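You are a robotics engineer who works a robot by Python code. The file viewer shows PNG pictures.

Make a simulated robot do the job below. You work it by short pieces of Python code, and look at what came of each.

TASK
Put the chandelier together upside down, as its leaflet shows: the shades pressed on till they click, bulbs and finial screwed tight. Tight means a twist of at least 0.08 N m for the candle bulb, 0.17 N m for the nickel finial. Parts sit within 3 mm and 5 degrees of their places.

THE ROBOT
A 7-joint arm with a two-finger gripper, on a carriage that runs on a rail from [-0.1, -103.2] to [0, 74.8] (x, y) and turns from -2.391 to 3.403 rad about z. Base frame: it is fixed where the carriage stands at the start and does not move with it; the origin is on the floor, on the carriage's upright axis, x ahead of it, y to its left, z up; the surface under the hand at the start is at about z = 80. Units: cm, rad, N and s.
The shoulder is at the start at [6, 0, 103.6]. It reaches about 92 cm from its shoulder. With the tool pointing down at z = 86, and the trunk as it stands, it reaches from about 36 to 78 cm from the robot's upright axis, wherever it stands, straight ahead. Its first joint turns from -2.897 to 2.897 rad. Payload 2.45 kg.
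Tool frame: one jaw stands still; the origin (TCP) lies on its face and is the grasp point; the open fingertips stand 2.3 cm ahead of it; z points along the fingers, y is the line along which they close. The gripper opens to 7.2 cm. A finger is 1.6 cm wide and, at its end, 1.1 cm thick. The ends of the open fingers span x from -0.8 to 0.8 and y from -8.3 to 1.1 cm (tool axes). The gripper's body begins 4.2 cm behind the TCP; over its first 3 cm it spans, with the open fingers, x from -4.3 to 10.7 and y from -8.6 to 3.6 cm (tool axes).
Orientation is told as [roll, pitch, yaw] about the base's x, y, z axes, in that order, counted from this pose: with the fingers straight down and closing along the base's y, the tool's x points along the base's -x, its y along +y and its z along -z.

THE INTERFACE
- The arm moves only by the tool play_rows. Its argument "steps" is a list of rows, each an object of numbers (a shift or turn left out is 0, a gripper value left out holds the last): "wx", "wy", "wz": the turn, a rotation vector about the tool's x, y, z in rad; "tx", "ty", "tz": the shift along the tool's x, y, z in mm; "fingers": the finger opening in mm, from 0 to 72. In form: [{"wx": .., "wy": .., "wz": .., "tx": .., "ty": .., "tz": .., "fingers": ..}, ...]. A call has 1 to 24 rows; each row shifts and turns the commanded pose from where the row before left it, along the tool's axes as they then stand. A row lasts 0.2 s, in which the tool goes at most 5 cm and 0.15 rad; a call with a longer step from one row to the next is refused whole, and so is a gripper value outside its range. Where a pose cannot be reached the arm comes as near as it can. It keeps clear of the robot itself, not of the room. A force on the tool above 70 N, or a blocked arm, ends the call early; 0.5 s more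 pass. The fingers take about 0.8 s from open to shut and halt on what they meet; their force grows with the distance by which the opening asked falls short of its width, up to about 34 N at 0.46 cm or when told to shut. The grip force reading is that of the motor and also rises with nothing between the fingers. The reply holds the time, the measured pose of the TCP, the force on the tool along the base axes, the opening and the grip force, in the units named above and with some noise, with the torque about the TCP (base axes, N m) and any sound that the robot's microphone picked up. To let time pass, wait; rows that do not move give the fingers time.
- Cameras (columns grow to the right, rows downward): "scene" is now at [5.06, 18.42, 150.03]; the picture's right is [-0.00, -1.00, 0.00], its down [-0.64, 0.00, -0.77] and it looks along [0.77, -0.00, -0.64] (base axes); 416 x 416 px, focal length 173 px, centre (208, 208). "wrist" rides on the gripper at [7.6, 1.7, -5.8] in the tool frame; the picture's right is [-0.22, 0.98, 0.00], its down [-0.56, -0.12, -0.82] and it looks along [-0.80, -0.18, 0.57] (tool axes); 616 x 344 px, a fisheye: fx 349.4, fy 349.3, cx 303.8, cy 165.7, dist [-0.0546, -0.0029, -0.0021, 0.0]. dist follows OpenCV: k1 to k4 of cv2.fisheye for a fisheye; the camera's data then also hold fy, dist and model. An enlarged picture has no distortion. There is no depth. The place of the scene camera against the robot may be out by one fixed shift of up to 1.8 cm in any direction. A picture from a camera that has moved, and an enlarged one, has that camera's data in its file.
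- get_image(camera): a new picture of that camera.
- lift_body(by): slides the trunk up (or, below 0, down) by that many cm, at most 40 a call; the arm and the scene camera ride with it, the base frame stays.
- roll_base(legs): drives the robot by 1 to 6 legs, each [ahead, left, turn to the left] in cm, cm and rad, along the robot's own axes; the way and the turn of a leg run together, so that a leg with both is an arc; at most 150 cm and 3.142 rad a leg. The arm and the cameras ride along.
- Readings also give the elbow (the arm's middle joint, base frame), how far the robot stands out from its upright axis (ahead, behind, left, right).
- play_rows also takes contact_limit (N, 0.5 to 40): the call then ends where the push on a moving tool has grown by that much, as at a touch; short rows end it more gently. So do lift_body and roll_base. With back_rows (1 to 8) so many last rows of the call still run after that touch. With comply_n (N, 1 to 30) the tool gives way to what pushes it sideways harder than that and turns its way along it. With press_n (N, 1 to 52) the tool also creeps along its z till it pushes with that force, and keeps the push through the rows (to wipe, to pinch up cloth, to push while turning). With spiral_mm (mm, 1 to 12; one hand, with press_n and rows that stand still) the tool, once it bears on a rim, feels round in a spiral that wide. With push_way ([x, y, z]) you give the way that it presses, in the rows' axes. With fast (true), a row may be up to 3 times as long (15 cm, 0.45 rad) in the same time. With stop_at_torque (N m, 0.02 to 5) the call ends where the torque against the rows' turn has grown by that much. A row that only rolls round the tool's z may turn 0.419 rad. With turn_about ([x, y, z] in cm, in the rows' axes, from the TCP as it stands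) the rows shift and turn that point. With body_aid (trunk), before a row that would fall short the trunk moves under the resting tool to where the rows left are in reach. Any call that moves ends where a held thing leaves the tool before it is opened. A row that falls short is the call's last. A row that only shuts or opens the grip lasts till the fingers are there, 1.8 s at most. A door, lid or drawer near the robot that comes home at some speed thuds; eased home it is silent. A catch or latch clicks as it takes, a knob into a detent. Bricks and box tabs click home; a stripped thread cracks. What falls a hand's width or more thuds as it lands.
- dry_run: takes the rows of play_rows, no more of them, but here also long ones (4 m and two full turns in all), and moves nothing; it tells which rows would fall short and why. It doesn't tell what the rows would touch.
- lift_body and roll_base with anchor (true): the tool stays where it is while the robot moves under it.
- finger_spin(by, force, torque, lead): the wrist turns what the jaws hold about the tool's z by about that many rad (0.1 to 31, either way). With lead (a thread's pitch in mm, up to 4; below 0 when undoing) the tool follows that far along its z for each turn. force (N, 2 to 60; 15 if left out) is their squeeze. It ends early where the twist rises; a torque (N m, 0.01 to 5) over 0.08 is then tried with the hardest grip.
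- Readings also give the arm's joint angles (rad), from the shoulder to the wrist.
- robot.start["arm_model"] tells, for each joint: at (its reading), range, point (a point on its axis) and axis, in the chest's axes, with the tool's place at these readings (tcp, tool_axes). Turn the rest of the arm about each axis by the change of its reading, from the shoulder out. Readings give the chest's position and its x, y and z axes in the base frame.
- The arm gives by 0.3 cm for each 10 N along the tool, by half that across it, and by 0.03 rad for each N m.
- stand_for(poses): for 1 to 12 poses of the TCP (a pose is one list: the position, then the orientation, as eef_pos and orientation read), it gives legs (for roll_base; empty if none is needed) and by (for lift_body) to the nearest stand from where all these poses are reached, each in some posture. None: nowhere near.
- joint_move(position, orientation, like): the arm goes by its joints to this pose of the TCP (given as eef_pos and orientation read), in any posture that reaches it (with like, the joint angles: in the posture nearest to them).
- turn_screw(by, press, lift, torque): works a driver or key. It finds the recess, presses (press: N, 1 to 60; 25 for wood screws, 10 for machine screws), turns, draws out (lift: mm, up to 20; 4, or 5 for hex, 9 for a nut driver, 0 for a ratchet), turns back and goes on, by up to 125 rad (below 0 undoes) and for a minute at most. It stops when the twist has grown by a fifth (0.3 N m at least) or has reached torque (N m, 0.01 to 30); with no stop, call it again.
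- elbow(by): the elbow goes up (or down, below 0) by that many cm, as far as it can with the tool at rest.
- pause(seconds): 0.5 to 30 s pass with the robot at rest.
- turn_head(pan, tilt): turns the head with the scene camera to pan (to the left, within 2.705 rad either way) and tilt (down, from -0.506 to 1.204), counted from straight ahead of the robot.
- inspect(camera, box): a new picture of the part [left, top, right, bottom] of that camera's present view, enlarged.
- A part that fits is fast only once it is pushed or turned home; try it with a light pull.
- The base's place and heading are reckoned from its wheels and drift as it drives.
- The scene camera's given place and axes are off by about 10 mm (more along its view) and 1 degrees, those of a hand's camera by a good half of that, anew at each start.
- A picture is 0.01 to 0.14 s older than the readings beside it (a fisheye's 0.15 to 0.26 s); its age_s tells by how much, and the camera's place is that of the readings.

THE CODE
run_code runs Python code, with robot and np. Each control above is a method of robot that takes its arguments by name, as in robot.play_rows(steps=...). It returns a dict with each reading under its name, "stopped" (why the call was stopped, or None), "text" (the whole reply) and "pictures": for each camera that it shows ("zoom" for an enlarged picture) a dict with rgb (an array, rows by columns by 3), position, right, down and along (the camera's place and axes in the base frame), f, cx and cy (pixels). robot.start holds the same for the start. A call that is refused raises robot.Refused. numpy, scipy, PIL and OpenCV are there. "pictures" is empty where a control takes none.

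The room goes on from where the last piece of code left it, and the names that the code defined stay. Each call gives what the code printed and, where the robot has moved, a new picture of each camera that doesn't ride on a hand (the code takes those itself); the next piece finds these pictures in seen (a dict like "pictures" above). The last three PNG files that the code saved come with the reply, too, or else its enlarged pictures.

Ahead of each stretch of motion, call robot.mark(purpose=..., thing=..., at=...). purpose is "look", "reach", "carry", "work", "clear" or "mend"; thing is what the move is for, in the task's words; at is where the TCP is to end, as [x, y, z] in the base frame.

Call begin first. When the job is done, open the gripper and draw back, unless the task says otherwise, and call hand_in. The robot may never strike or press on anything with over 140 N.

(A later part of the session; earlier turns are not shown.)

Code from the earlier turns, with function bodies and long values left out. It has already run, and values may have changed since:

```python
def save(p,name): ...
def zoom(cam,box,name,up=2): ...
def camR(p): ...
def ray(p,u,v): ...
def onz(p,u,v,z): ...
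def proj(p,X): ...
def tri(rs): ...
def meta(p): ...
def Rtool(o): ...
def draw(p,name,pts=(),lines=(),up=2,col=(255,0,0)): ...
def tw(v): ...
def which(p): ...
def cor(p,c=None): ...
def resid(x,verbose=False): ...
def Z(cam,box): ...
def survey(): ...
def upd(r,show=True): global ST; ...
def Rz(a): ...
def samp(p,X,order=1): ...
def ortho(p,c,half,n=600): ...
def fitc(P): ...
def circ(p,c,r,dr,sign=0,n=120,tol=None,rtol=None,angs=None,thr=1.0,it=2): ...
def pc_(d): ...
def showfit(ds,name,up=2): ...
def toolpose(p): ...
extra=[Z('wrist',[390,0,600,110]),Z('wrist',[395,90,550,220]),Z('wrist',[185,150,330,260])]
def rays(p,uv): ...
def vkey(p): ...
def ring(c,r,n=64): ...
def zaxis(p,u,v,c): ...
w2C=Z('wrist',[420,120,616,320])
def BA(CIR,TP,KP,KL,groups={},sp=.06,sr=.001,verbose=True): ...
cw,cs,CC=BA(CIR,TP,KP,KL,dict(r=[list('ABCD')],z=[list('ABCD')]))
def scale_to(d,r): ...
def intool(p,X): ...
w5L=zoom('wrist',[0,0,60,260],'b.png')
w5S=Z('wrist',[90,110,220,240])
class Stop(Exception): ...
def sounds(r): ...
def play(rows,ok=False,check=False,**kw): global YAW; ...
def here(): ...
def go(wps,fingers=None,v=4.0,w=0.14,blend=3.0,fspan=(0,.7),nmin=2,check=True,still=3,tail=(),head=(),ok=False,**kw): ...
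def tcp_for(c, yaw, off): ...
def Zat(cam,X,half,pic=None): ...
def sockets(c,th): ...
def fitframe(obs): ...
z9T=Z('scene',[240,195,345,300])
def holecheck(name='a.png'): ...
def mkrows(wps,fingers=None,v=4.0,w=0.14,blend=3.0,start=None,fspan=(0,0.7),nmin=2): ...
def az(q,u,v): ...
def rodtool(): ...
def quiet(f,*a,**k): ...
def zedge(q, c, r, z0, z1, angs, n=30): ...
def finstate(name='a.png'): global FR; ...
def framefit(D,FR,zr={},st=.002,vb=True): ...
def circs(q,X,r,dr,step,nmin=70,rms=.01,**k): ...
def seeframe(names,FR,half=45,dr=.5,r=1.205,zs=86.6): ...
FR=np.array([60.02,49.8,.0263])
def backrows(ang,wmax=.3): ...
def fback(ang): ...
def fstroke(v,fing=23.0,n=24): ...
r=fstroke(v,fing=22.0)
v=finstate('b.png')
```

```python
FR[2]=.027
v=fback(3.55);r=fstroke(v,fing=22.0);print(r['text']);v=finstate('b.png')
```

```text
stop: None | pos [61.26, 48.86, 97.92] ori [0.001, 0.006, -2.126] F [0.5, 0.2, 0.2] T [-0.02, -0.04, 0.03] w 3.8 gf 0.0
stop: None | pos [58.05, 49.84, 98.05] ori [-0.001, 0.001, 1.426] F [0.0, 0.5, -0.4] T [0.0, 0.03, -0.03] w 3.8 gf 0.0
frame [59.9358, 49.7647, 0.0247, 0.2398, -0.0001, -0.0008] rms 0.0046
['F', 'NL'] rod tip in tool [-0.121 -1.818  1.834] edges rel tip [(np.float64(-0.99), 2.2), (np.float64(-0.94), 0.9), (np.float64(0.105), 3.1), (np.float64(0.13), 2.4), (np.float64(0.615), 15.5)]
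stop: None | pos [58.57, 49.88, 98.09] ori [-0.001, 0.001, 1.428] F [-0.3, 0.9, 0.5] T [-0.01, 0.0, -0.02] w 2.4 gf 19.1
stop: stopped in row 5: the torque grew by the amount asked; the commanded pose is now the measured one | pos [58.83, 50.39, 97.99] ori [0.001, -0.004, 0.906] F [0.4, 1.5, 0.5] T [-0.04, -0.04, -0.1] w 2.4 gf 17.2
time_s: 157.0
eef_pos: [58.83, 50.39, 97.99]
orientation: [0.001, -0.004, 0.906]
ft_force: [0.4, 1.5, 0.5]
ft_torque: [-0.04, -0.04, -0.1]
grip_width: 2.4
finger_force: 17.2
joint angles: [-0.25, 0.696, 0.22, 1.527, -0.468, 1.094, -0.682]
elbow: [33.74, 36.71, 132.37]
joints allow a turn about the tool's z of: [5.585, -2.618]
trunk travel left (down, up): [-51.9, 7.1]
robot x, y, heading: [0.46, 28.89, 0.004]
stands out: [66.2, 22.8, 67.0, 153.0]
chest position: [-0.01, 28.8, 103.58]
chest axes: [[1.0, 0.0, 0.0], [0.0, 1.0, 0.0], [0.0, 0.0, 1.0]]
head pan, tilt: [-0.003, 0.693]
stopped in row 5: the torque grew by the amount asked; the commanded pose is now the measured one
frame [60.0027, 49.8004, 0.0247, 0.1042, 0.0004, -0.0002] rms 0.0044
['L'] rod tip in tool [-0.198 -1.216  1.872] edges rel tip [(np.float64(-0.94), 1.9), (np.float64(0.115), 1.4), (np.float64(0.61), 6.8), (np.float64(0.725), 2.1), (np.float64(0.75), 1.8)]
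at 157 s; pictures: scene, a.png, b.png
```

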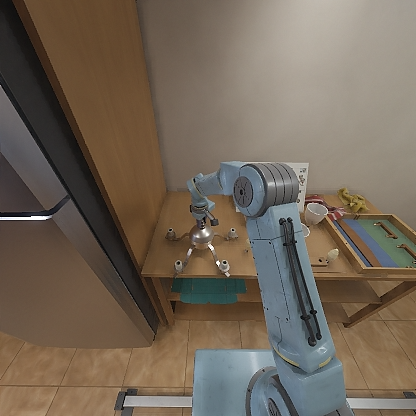

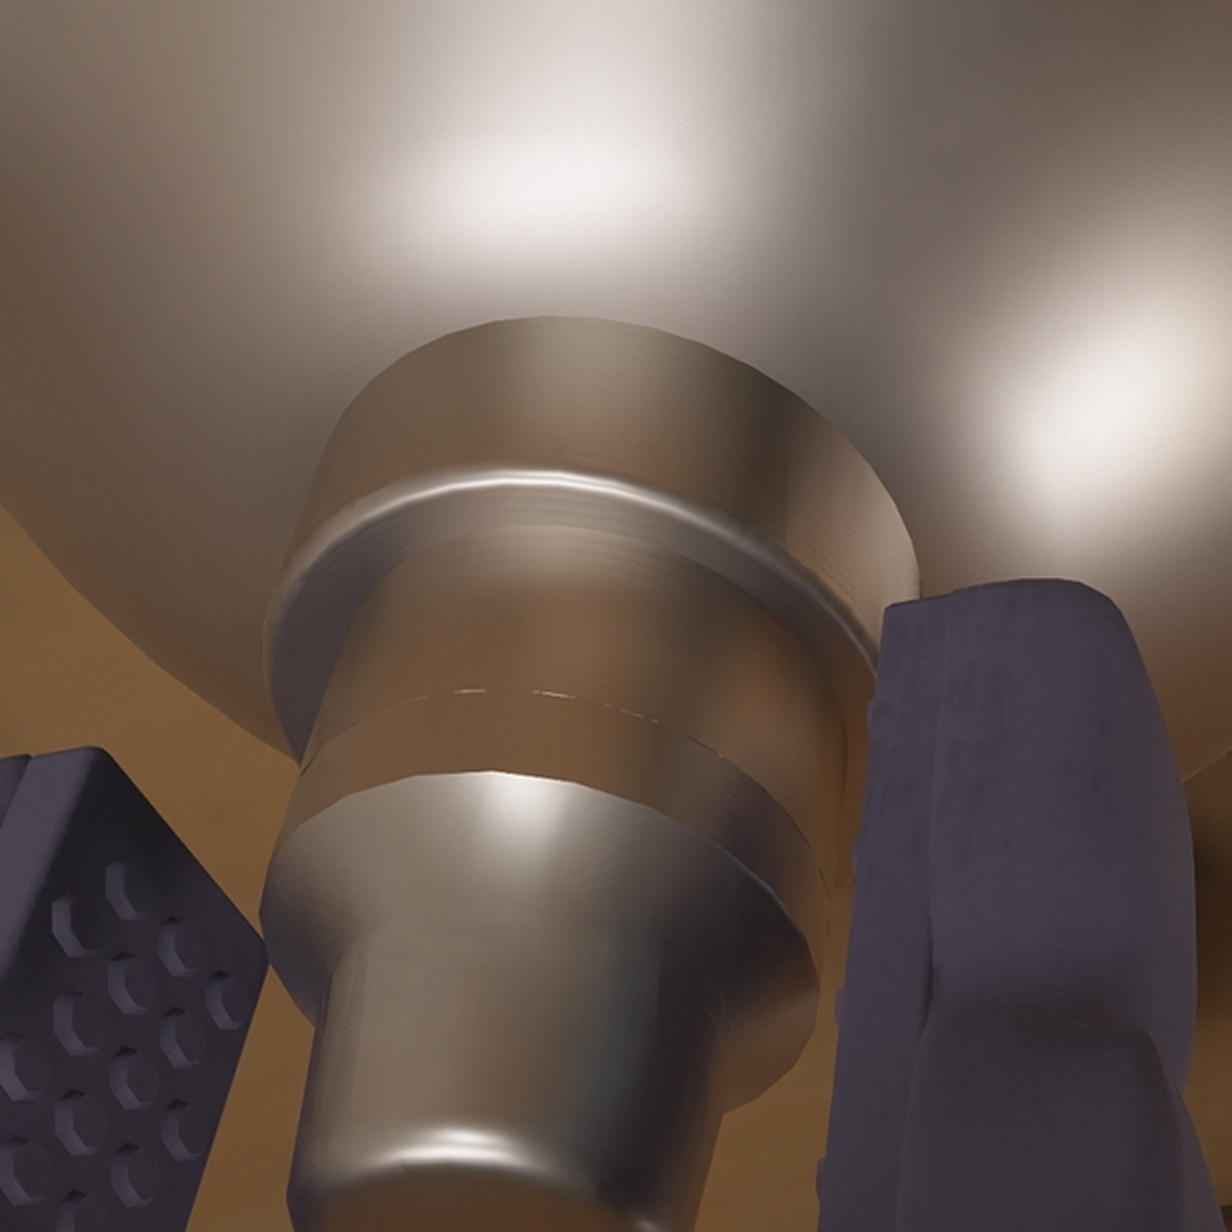

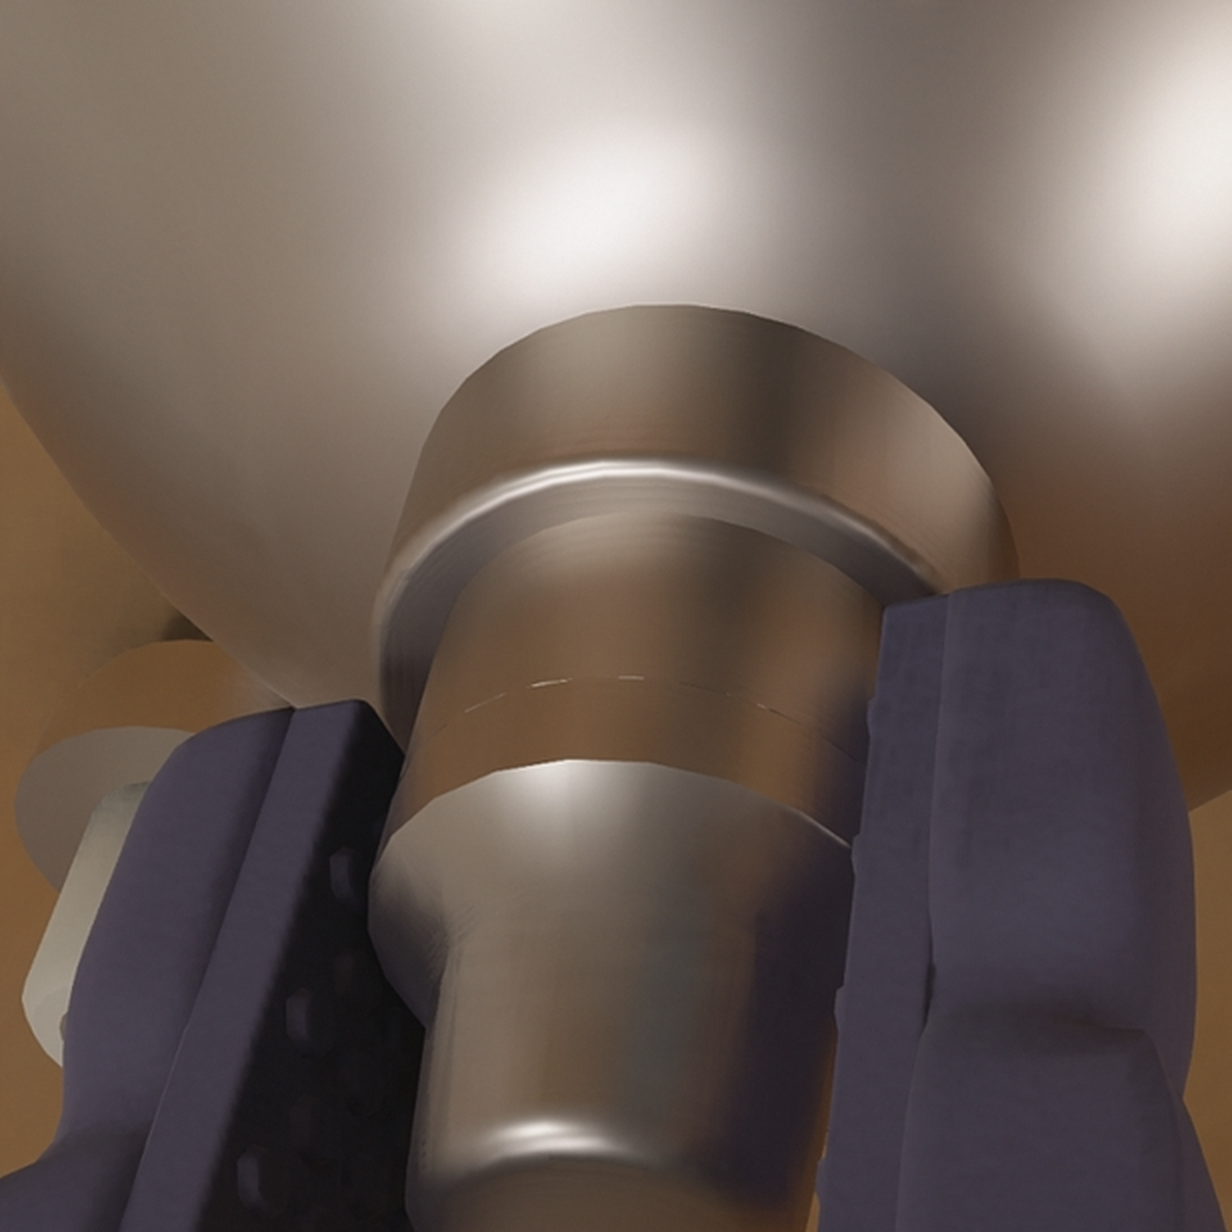

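```python
def twist(r,off):
    R=Rtool(r['orientation']);a=R@np.array([off[0],off[1],0])/100;F=np.array(r['ft_force']);return r['ft_torque'][2]-(a[0]*F[1]-a[1]*F[0])
play([dict(fingers=0)])
for i in range(8):
    r=play([dict(wz=.04)],turn_about=[0.0,-1.15,0]);tq=twist(r,[0,-1.15]);print('twist',round(tq,3))
    if tq>.24: break
```

```text
stop: None | pos [58.84, 50.38, 97.99] ori [0.001, -0.004, 0.906] F [-0.2, 0.4, -0.3] T [0.05, 0.01, -0.01] w 2.36 gf 32.7
stop: None | pos [58.86, 50.41, 97.99] ori [0.002, -0.004, 0.878] F [1.5, 0.0, -1.1] T [-0.02, 0.01, 0.14] w 2.36 gf 32.9
twist 0.129
stop: None | pos [58.78, 50.4, 97.92] ori [0.0, -0.004, 0.838] F [-2.4, -0.4, 0.9] T [0.01, 0.02, 0.17] w 2.36 gf 33.0
twist 0.192
stop: None | pos [58.82, 50.44, 97.92] ori [0.003, -0.002, 0.8] F [-1.7, 1.1, 0.0] T [0.03, 0.02, 0.16] w 2.36 gf 33.5
twist 0.165
stop: None | pos [58.91, 50.51, 98.03] ori [0.001, -0.003, 0.76] F [0.1, 1.1, 0.2] T [-0.05, -0.03, 0.23] w 2.36 gf 33.2
twist 0.22
stop: None | pos [58.88, 50.47, 97.99] ori [0.002, -0.001, 0.716] F [-2.6, -1.7, -1.1] T [0.02, 0.04, 0.17] w 2.36 gf 32.6
twist 0.205
stop: None | pos [59.03, 50.64, 97.99] ori [0.003, -0.002, 0.677] F [-0.9, -2.8, 0.7] T [-0.03, 0.02, 0.16] w 2.36 gf 32.6
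twist 0.188
stop: None | pos [59.05, 50.66, 97.99] ori [0.0, 0.0, 0.641] F [-0.4, -3.6, 0.5] T [-0.02, 0.05, 0.24] w 2.36 gf 32.9
twist 0.268
at 161 s; pictures: scene
```

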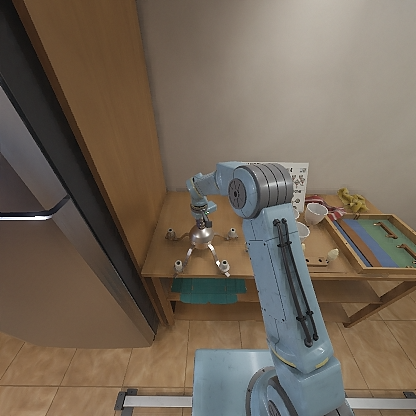

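```python
r=play([dict(wz=.04),dict(wz=.04),{},{}],turn_about=[0.0,-1.15,0]);print('twist',twist(r,[0,-1.15]))
v=finstate()
zS=zoom('scene',[235,190,345,300],'b.png',3)
```

```text
stop: None | pos [59.17, 50.59, 98.03] ori [0.002, -0.002, 0.562] F [3.0, 0.3, 0.9] T [0.11, 0.06, 0.27] w 2.36 gf 32.9
twist 0.2389680981037332
frame [59.961, 49.7865, 0.0257, 0.211, 0.0, -0.0003] rms 0.0041
['L', 'R'] rod tip in tool [-0.149 -1.272  1.813] edges rel tip [(np.float64(-0.995), 3.9), (np.float64(0.09), 1.9), (np.float64(0.115), 2.1), (np.float64(0.6), 13.8), (np.float64(0.735), 1.1)]
at 162 s; pictures: scene, a.png, b.png
```

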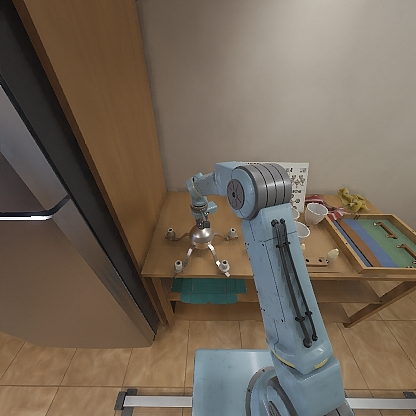

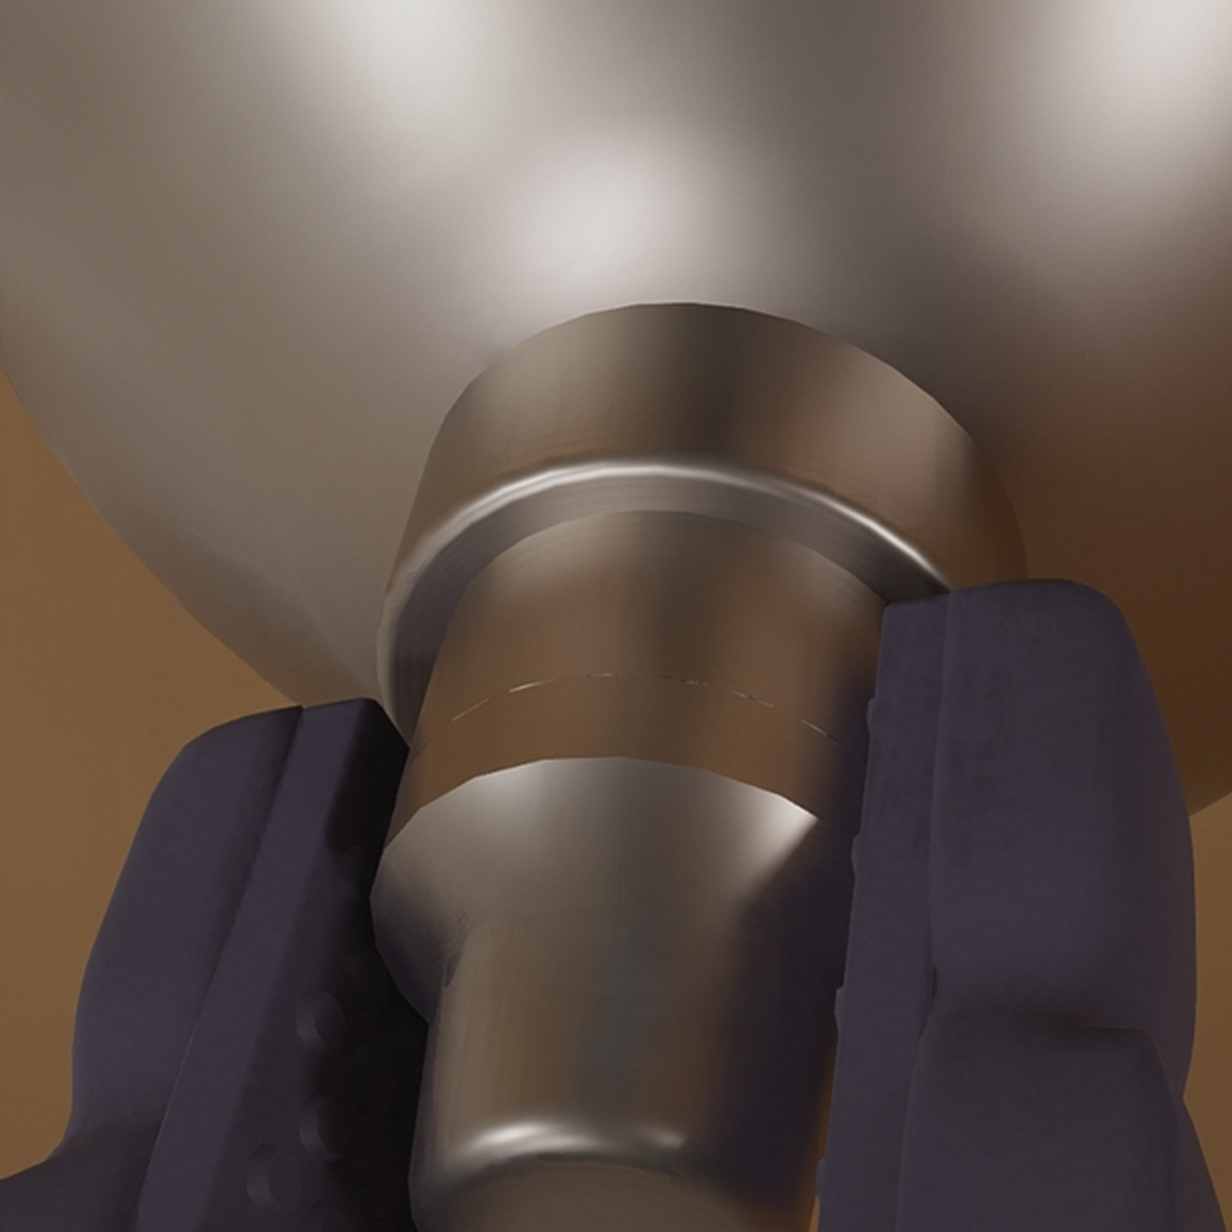

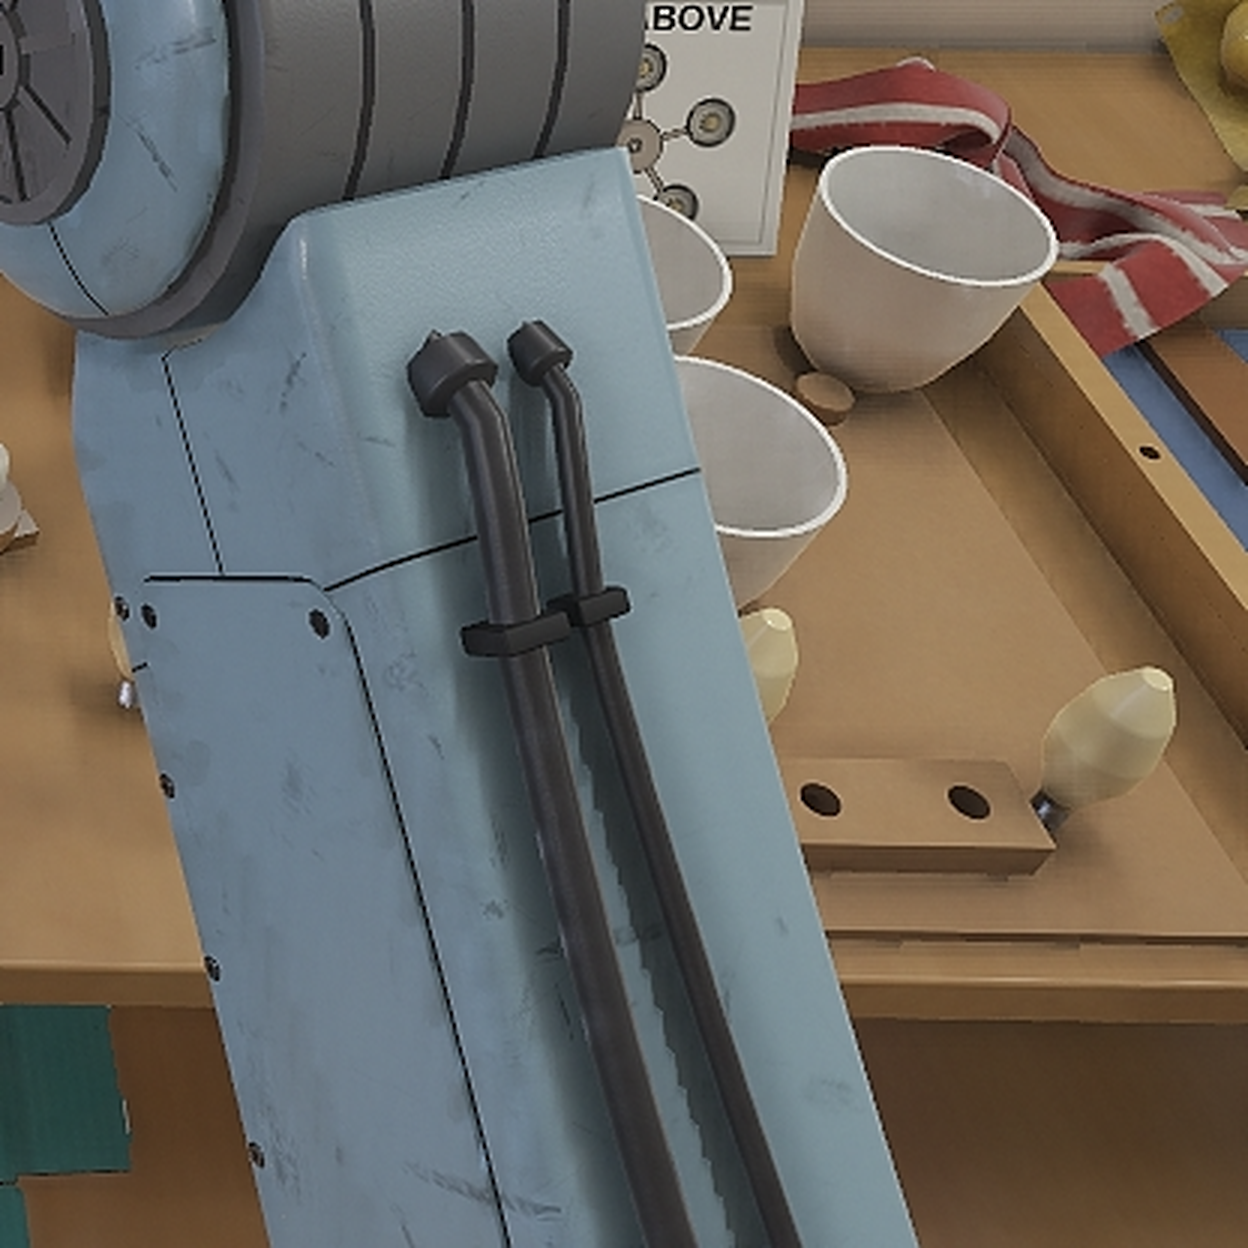

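```python
def rz(p,u,v,c):
    X=zaxis(p,u,v,c);return round(np.linalg.norm(X[:2]-np.array(c[:2])),3),round(X[2],3)
dB=circ(w2C,[74.3,3.2,90.7],5.1,.6,sign=-1);cB=scale_to(dB,5.183);print(pc_(dB),cB)
for uv in ((83,770),(70,660),(55,530),(60,440),(74,340),(100,300),(150,268)): print(uv,rz(w2C,uv[0]/2,uv[1]/2,cB))
dD=circ(extra[0],CC['D'][:3],5.18,.4,sign=-1);di=circ(extra[0],dD['c'],4.88,.12,sign=1);print(pc_(dD),pc_(di))
dE=circ(z9T,[78,-13,90.7],5.18,1.5,sign=-1,rtol=.2);print('E',pc_(dE))
PROF=[(5.183,0),(4.6,-4.7),(3.6,-7.8),(2.3,-9.2),(2.2,-10)]
dC=circ(w5L,CC['C'][:3],5.18,.5,sign=-1);cC=scale_to(dC,5.183)
dA=circ(w5S,CC['A'][:3],5.18,.5,sign=-1);cA=scale_to(dA,5.183)
draw(cor(w2C),'a.png',lines=[ring(cB+[0,0,z],r) for r,z in PROF])
draw(cor(w5L),'b.png',lines=[ring(cC+[0,0,z],r) for r,z in PROF])
cD=scale_to(dD,5.183)
draw(cor(extra[0]),'c.png',lines=[ring(cD+[0,0,-10],1.45),ring(cD+[0,0,-9.2],1.45)])
```

```text
([75.04, 3.494, 90.7], np.float64(5.122), 102, 0.02) [75.278  3.597 90.661]
(83, 770) (np.float64(5.162), np.float64(90.427))
(70, 660) (np.float64(4.92), np.float64(88.376))
(55, 530) (np.float64(4.587), np.float64(85.597))
(60, 440) (np.float64(4.0), np.float64(83.443))
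(74, 340) (np.float64(3.089), np.float64(80.83))
(100, 300) (np.float64(2.253), np.float64(79.842))
(150, 268) (np.float64(0.959), np.float64(79.305))
([63.145, 3.605, 90.713], np.float64(5.202), 102, 0.007) ([63.142, 3.606, 90.713], np.float64(4.893), 107, 0.007)
E ([78.539, -13.216, 90.7], np.float64(5.222), 90, 0.036)
at 162 s; pictures: a.png, b.png, c.png
```

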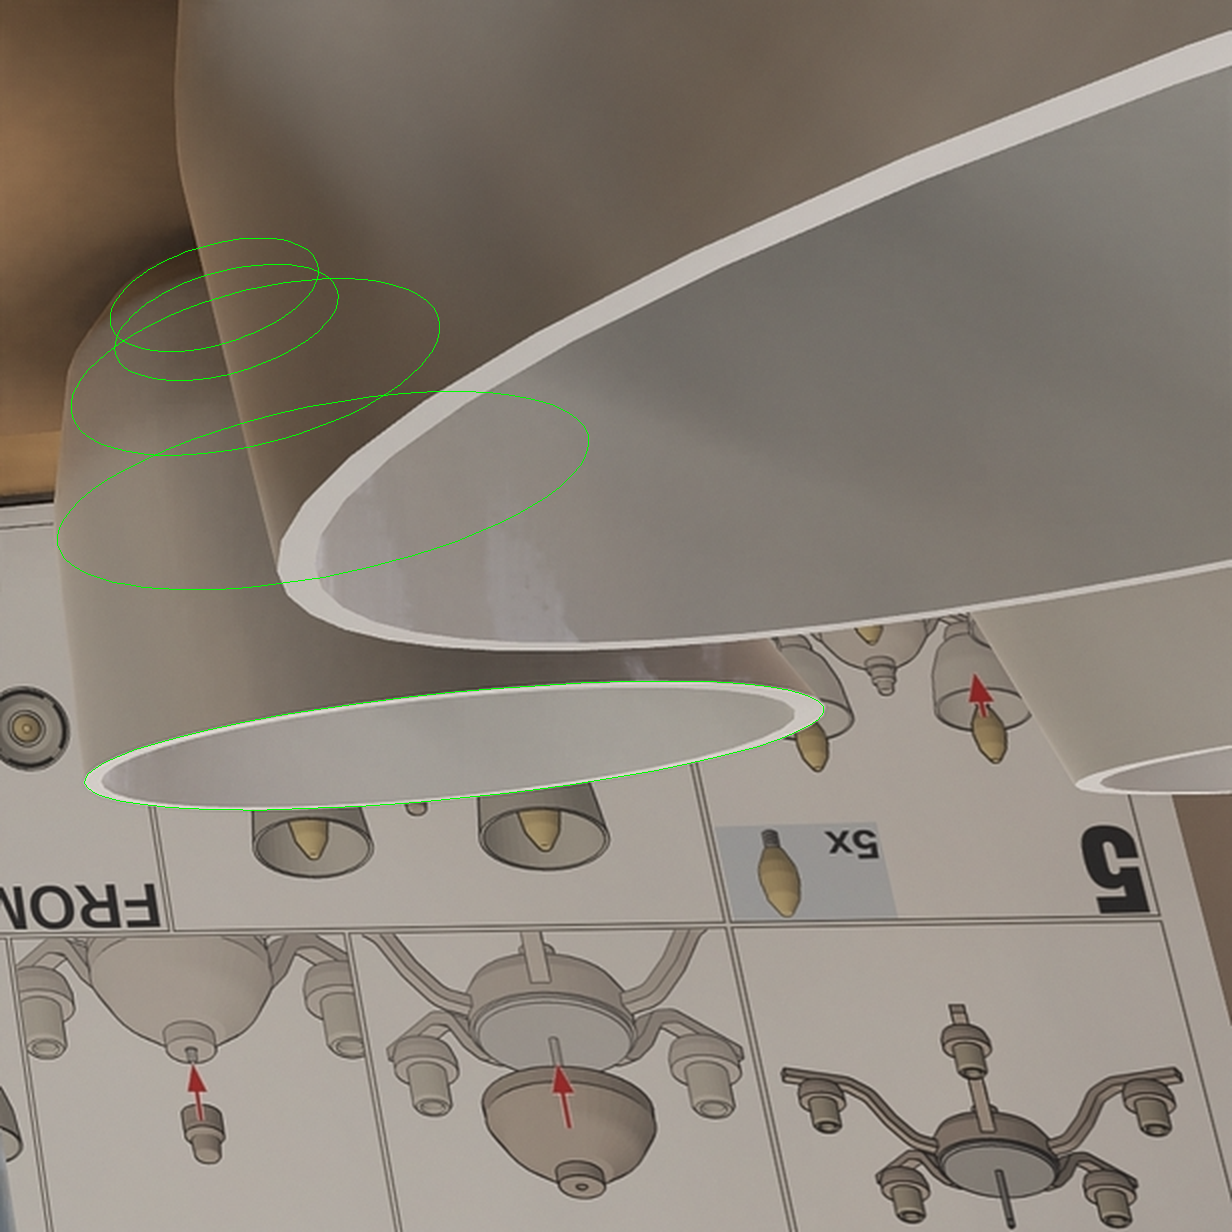

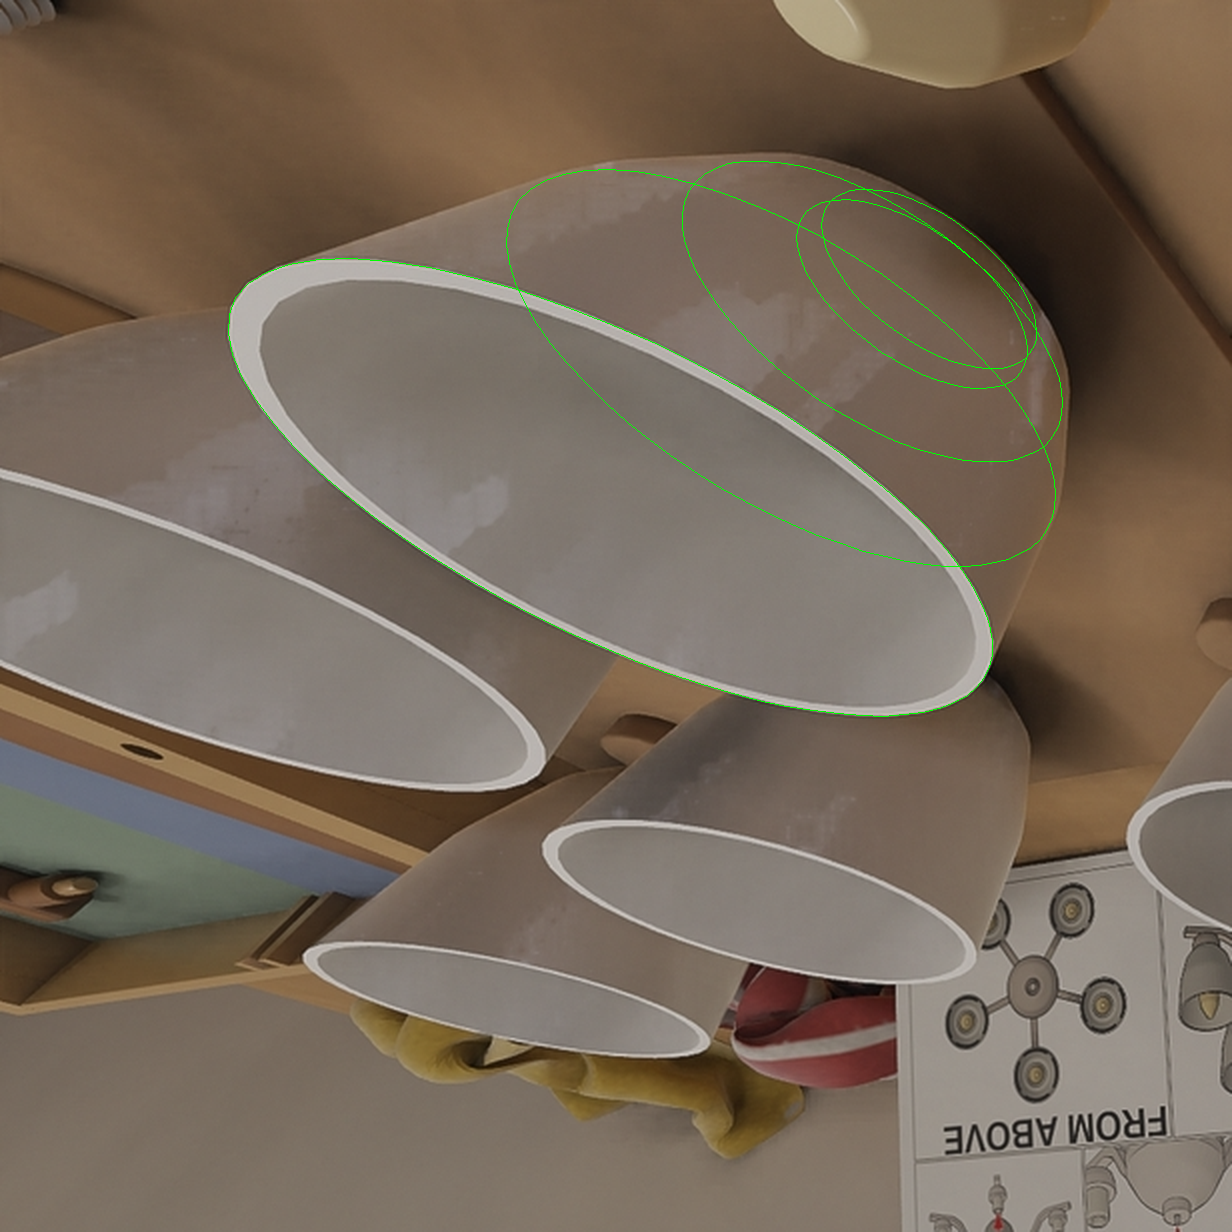

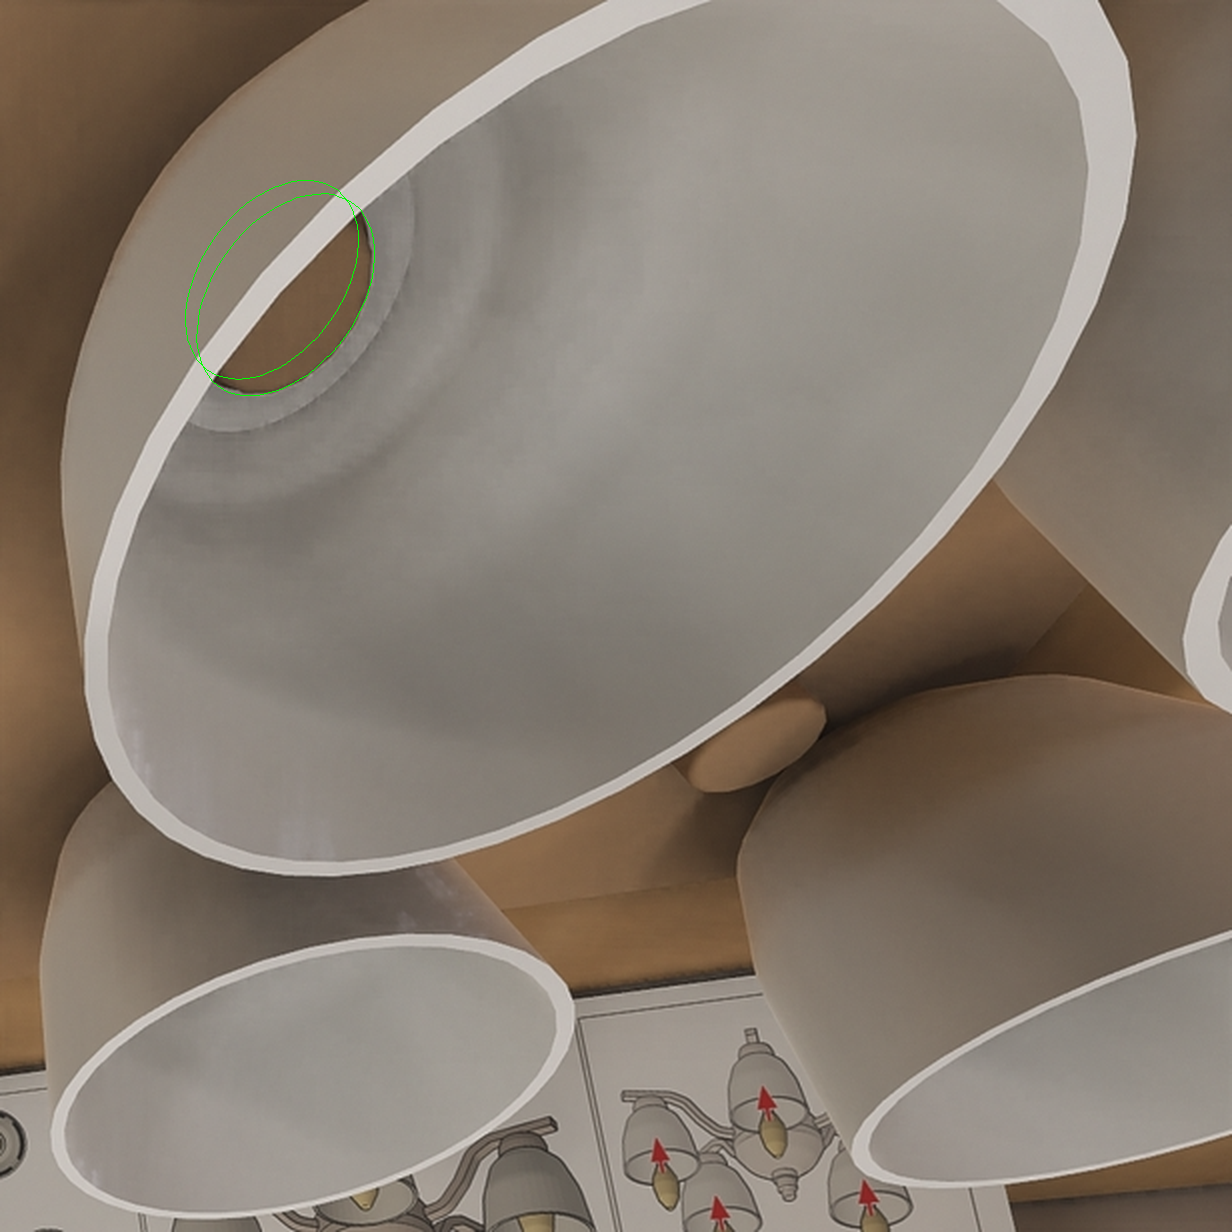

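```python
SHP={'A':[77.5,21.58],'B':[75.2,3.62],'C':[63.2,17.12],'D':[63.18,3.65],'E':[78.4,-13.1]}
LEAN=.118;RR=5.183
def shade_tcp(c,yaw,gap=0.,back=0.):
    # c: centre of the rim (3d)
    ey=np.array([-np.sin(yaw),np.cos(yaw),0]);R=Rtool([LEAN,0,yaw])
    return np.array(c,float)-ey*4.645-[0,0,1.2]+R@[0,gap,-back]
def Zbox(cam,pts,m=6,pic=None):
    if pic is None: pic=robot.get_image(camera=cam)['pictures'][cam]
    uv=proj(cor(pic),np.array(pts));H,W=pic['rgb'].shape[:2];a=uv.min(0)-m;b=uv.max(0)+m
    return Z(cam,[np.clip(a[0],0,W-12),np.clip(a[1],0,H-12),np.clip(b[0],12,W),np.clip(b[1],12,H)])
def findrim(c,name=None,dr=.5):
    q=Zbox('wrist',ring(c,5.6));d=circs(q,c,RR,dr,.7,nmin=50,rms=.02,sign=-1,rtol=.22,thr=2.);X=scale_to(d,RR);print('rim',pc_(d),'->',X)
    if name: showfit([d],name)
    return X,d
T,o,p=here()
robot.mark(purpose='clear',thing='nickel finial',at=[59,51,102.5])
play([dict(fingers=36),dict(ty=4)])
yw=-.5;c=np.r_[SHP['C'],90.7];O=[LEAN,0,yw]
robot.mark(purpose='reach',thing='shade',at=shade_tcp(c,yw).tolist())
T,o,p=here()
r=go([(T+[0,0,6],None),(shade_tcp(c,yw,.6,9.5),O),(shade_tcp(c,yw,.6,5.2),O)],fingers=15,fspan=(.3,1),v=4.2,blend=2)
X,d=findrim(c,'a.png');draw(here()[2],'b.png');zz=zoom('scene',[160,200,245,285],'c.png',3)
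```

```text
stop: None | pos [58.92, 50.98, 98.05] ori [-0.001, 0.0, 0.549] F [-0.2, -0.3, -0.2] T [0.0, 0.04, -0.02] w 3.56 gf 0.1
stop: None | pos [60.91, 12.89, 94.63] ori [0.122, 0.0, -0.498] F [0.2, -0.4, -0.6] T [-0.04, -0.01, -0.01] w 1.44 gf 0.0
   at [60.903 12.95  94.688] [ 0.12  -0.001 -0.498] q [0.269, 0.73, -0.08, 1.569, -0.026, 0.979, -0.246] rows 18 t 166.3
rim ([63.095, 17.162, 90.7], np.float64(5.188), 81, 0.007) -> [63.088 17.162 90.709]
at 166 s; pictures: scene, a.png, b.png, c.png
```

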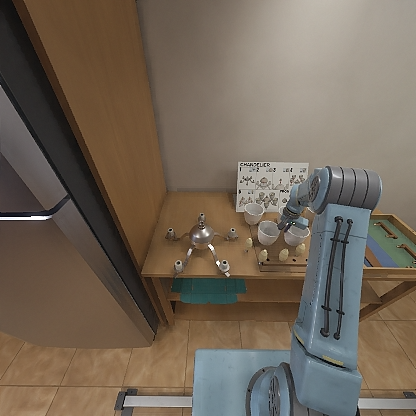

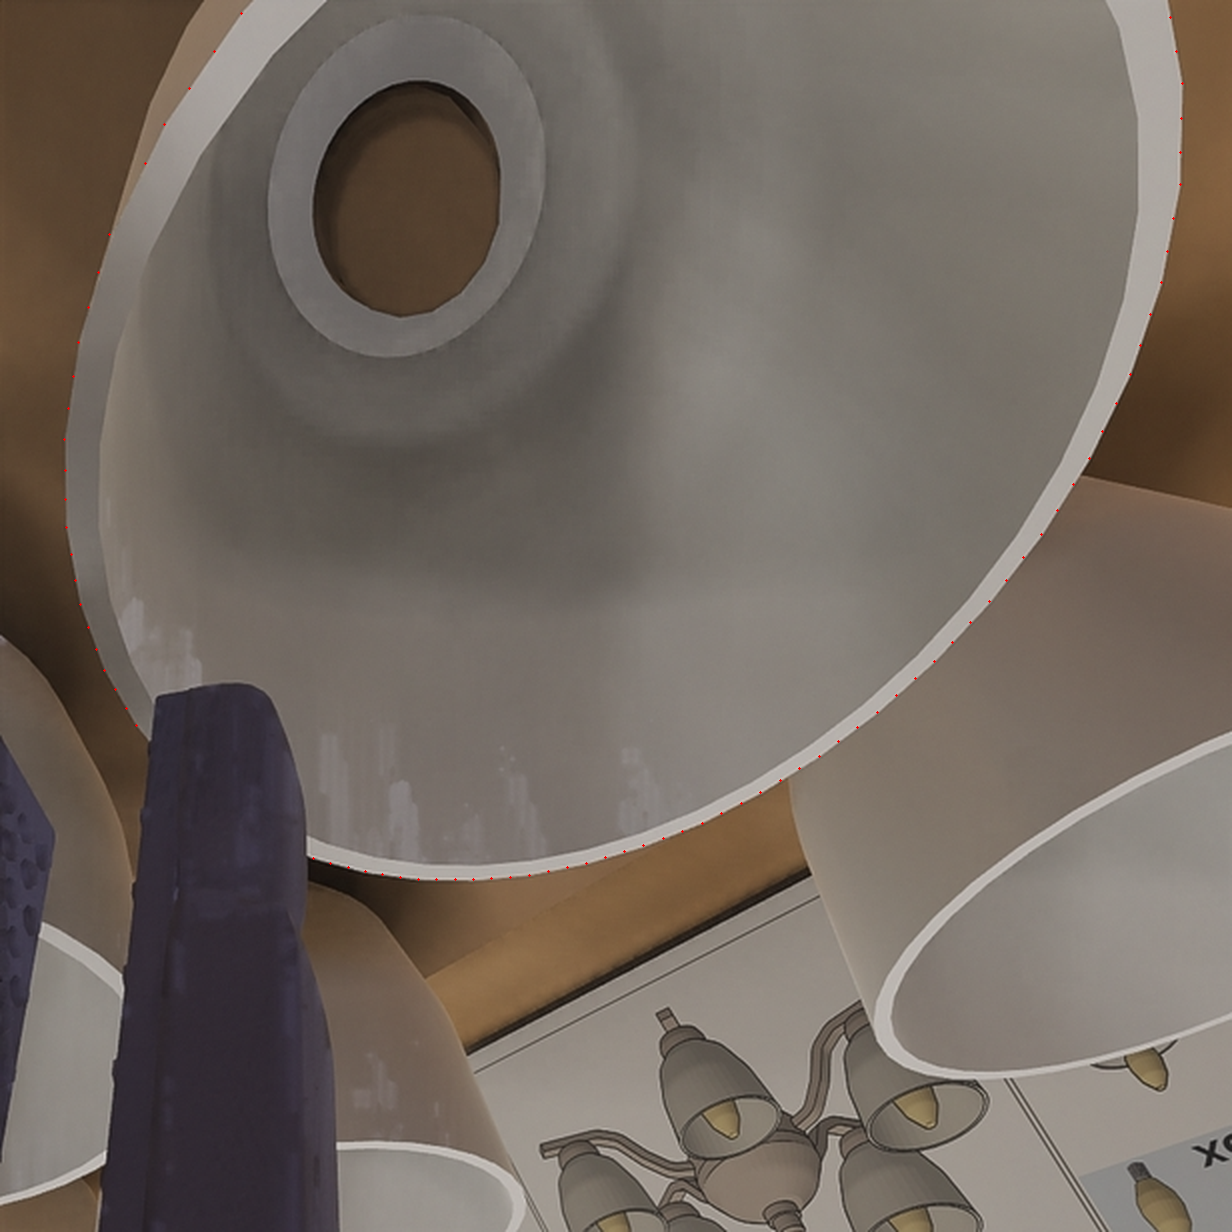

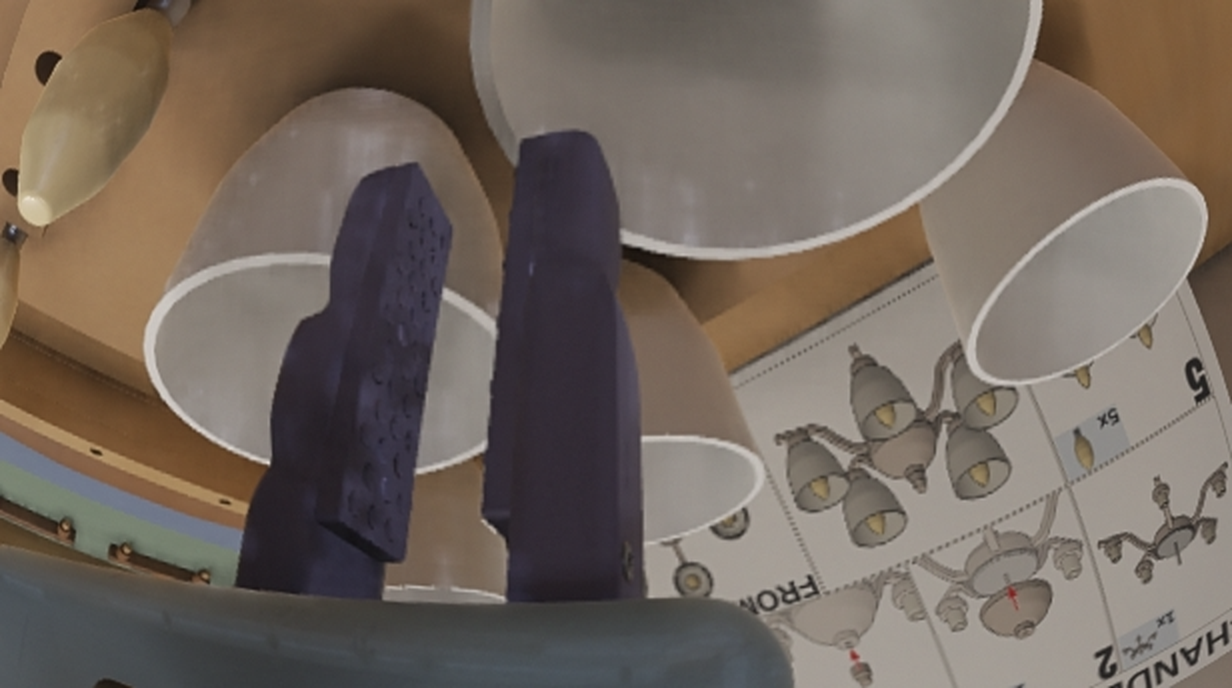

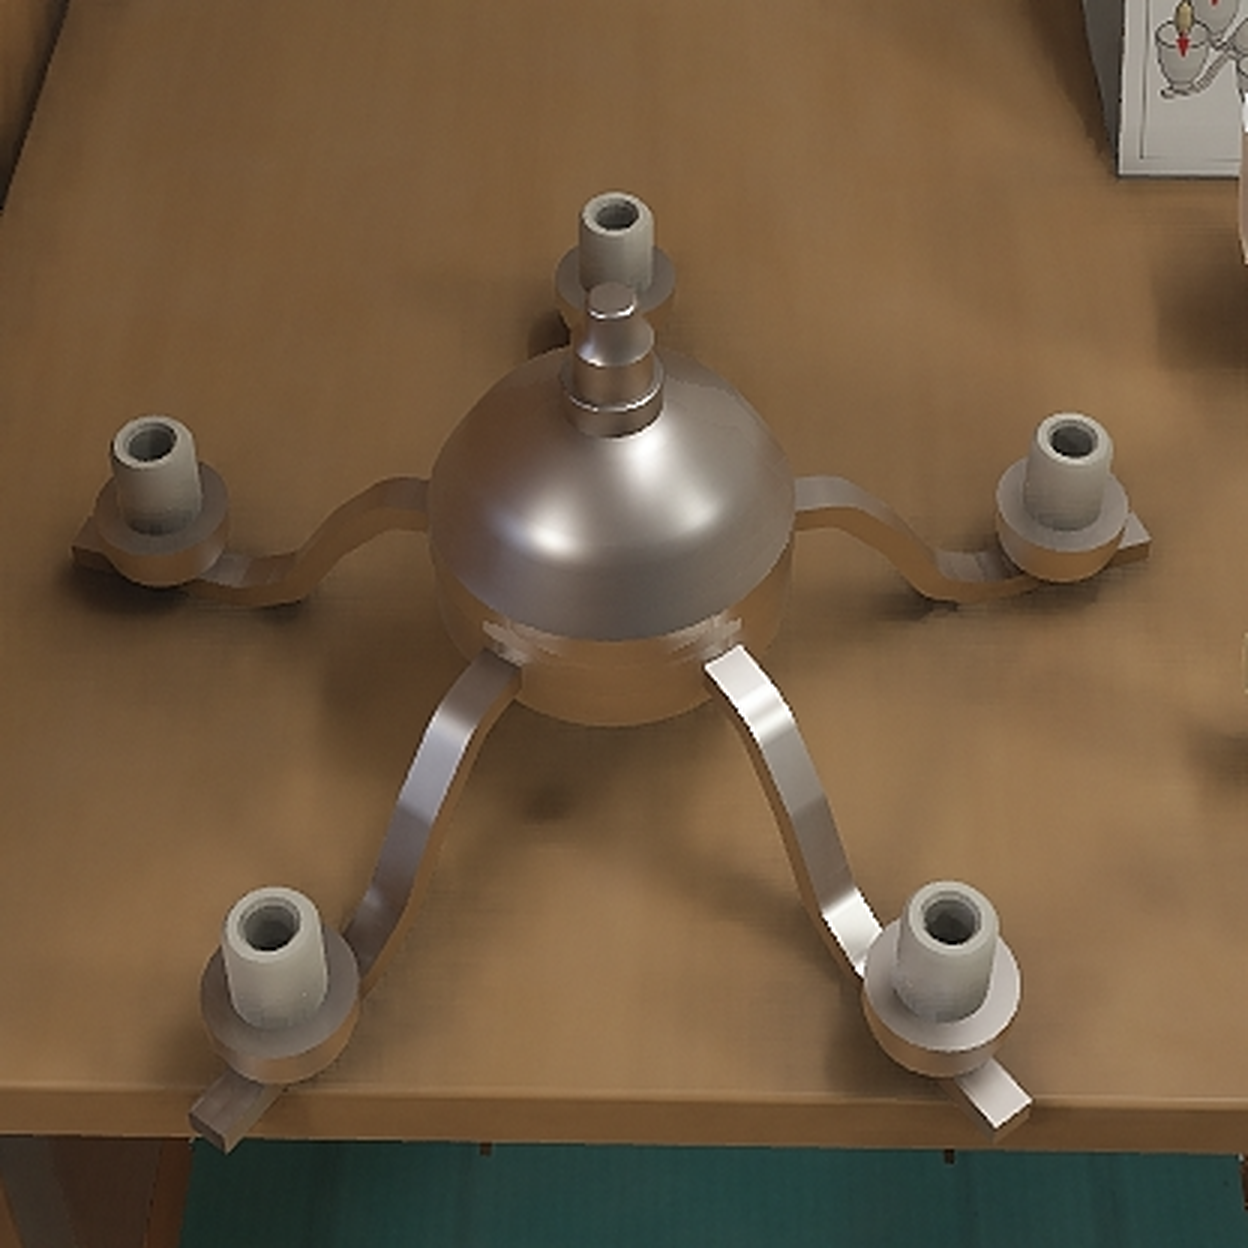

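```python
q=d['p'];H=zaxis(q,407/2,199/2,X);print(H-X)
dh=circ(q,H,1.45,.2,sign=1);print(pc_(dh),dh['c']-X);dg=circ(q,H,2.1,.2,sign=-1);print(pc_(dg),dg['c']-X)
S=sockets(FR[:2],FR[2]);obs={}
for n in S:
    qq=Zat('scene',S[n],25);dd=circ(qq,S[n],1.21,.5,sign=-1,rtol=.12);obs[n]=dd['c']
print(fitframe(obs))
r=go([(shade_tcp(X,yw,.55,3.3),O),(shade_tcp(X,yw,.22,0),O)],v=1.8,blend=.8,still=2)
X2,d2=findrim(X,'a.png');T,o,p=here();print('to go',Rtool(o).T@(shade_tcp(X2,yw)-T))
```

```text
[ 0.002  0.044 -9.751]
([63.159, 17.156, 80.958], np.float64(1.508), 91, 0.008) [ 0.072 -0.006 -9.751]
([63.151, 17.156, 80.958], np.float64(2.21), 119, 0.005) [ 0.063 -0.006 -9.751]
(array([60.102, 49.485,  0.028]), np.float64(0.011065727450656482))
stop: None | pos [60.89, 13.49, 89.42] ori [0.122, 0.0, -0.498] F [-0.5, 0.5, -0.4] T [0.02, -0.02, -0.01] w 1.44 gf 0.0
   at [60.872 13.241 89.517] [ 0.121 -0.001 -0.498] q [0.271, 0.808, -0.065, 1.599, 0.028, 0.848, -0.227] rows 8 t 168.0
rim ([63.142, 17.009, 90.709], np.float64(5.26), 92, 0.01) -> [63.038 17.022 90.772]
to go [-0.088 -0.28  -0.089]
at 168 s; pictures: scene, a.png
```

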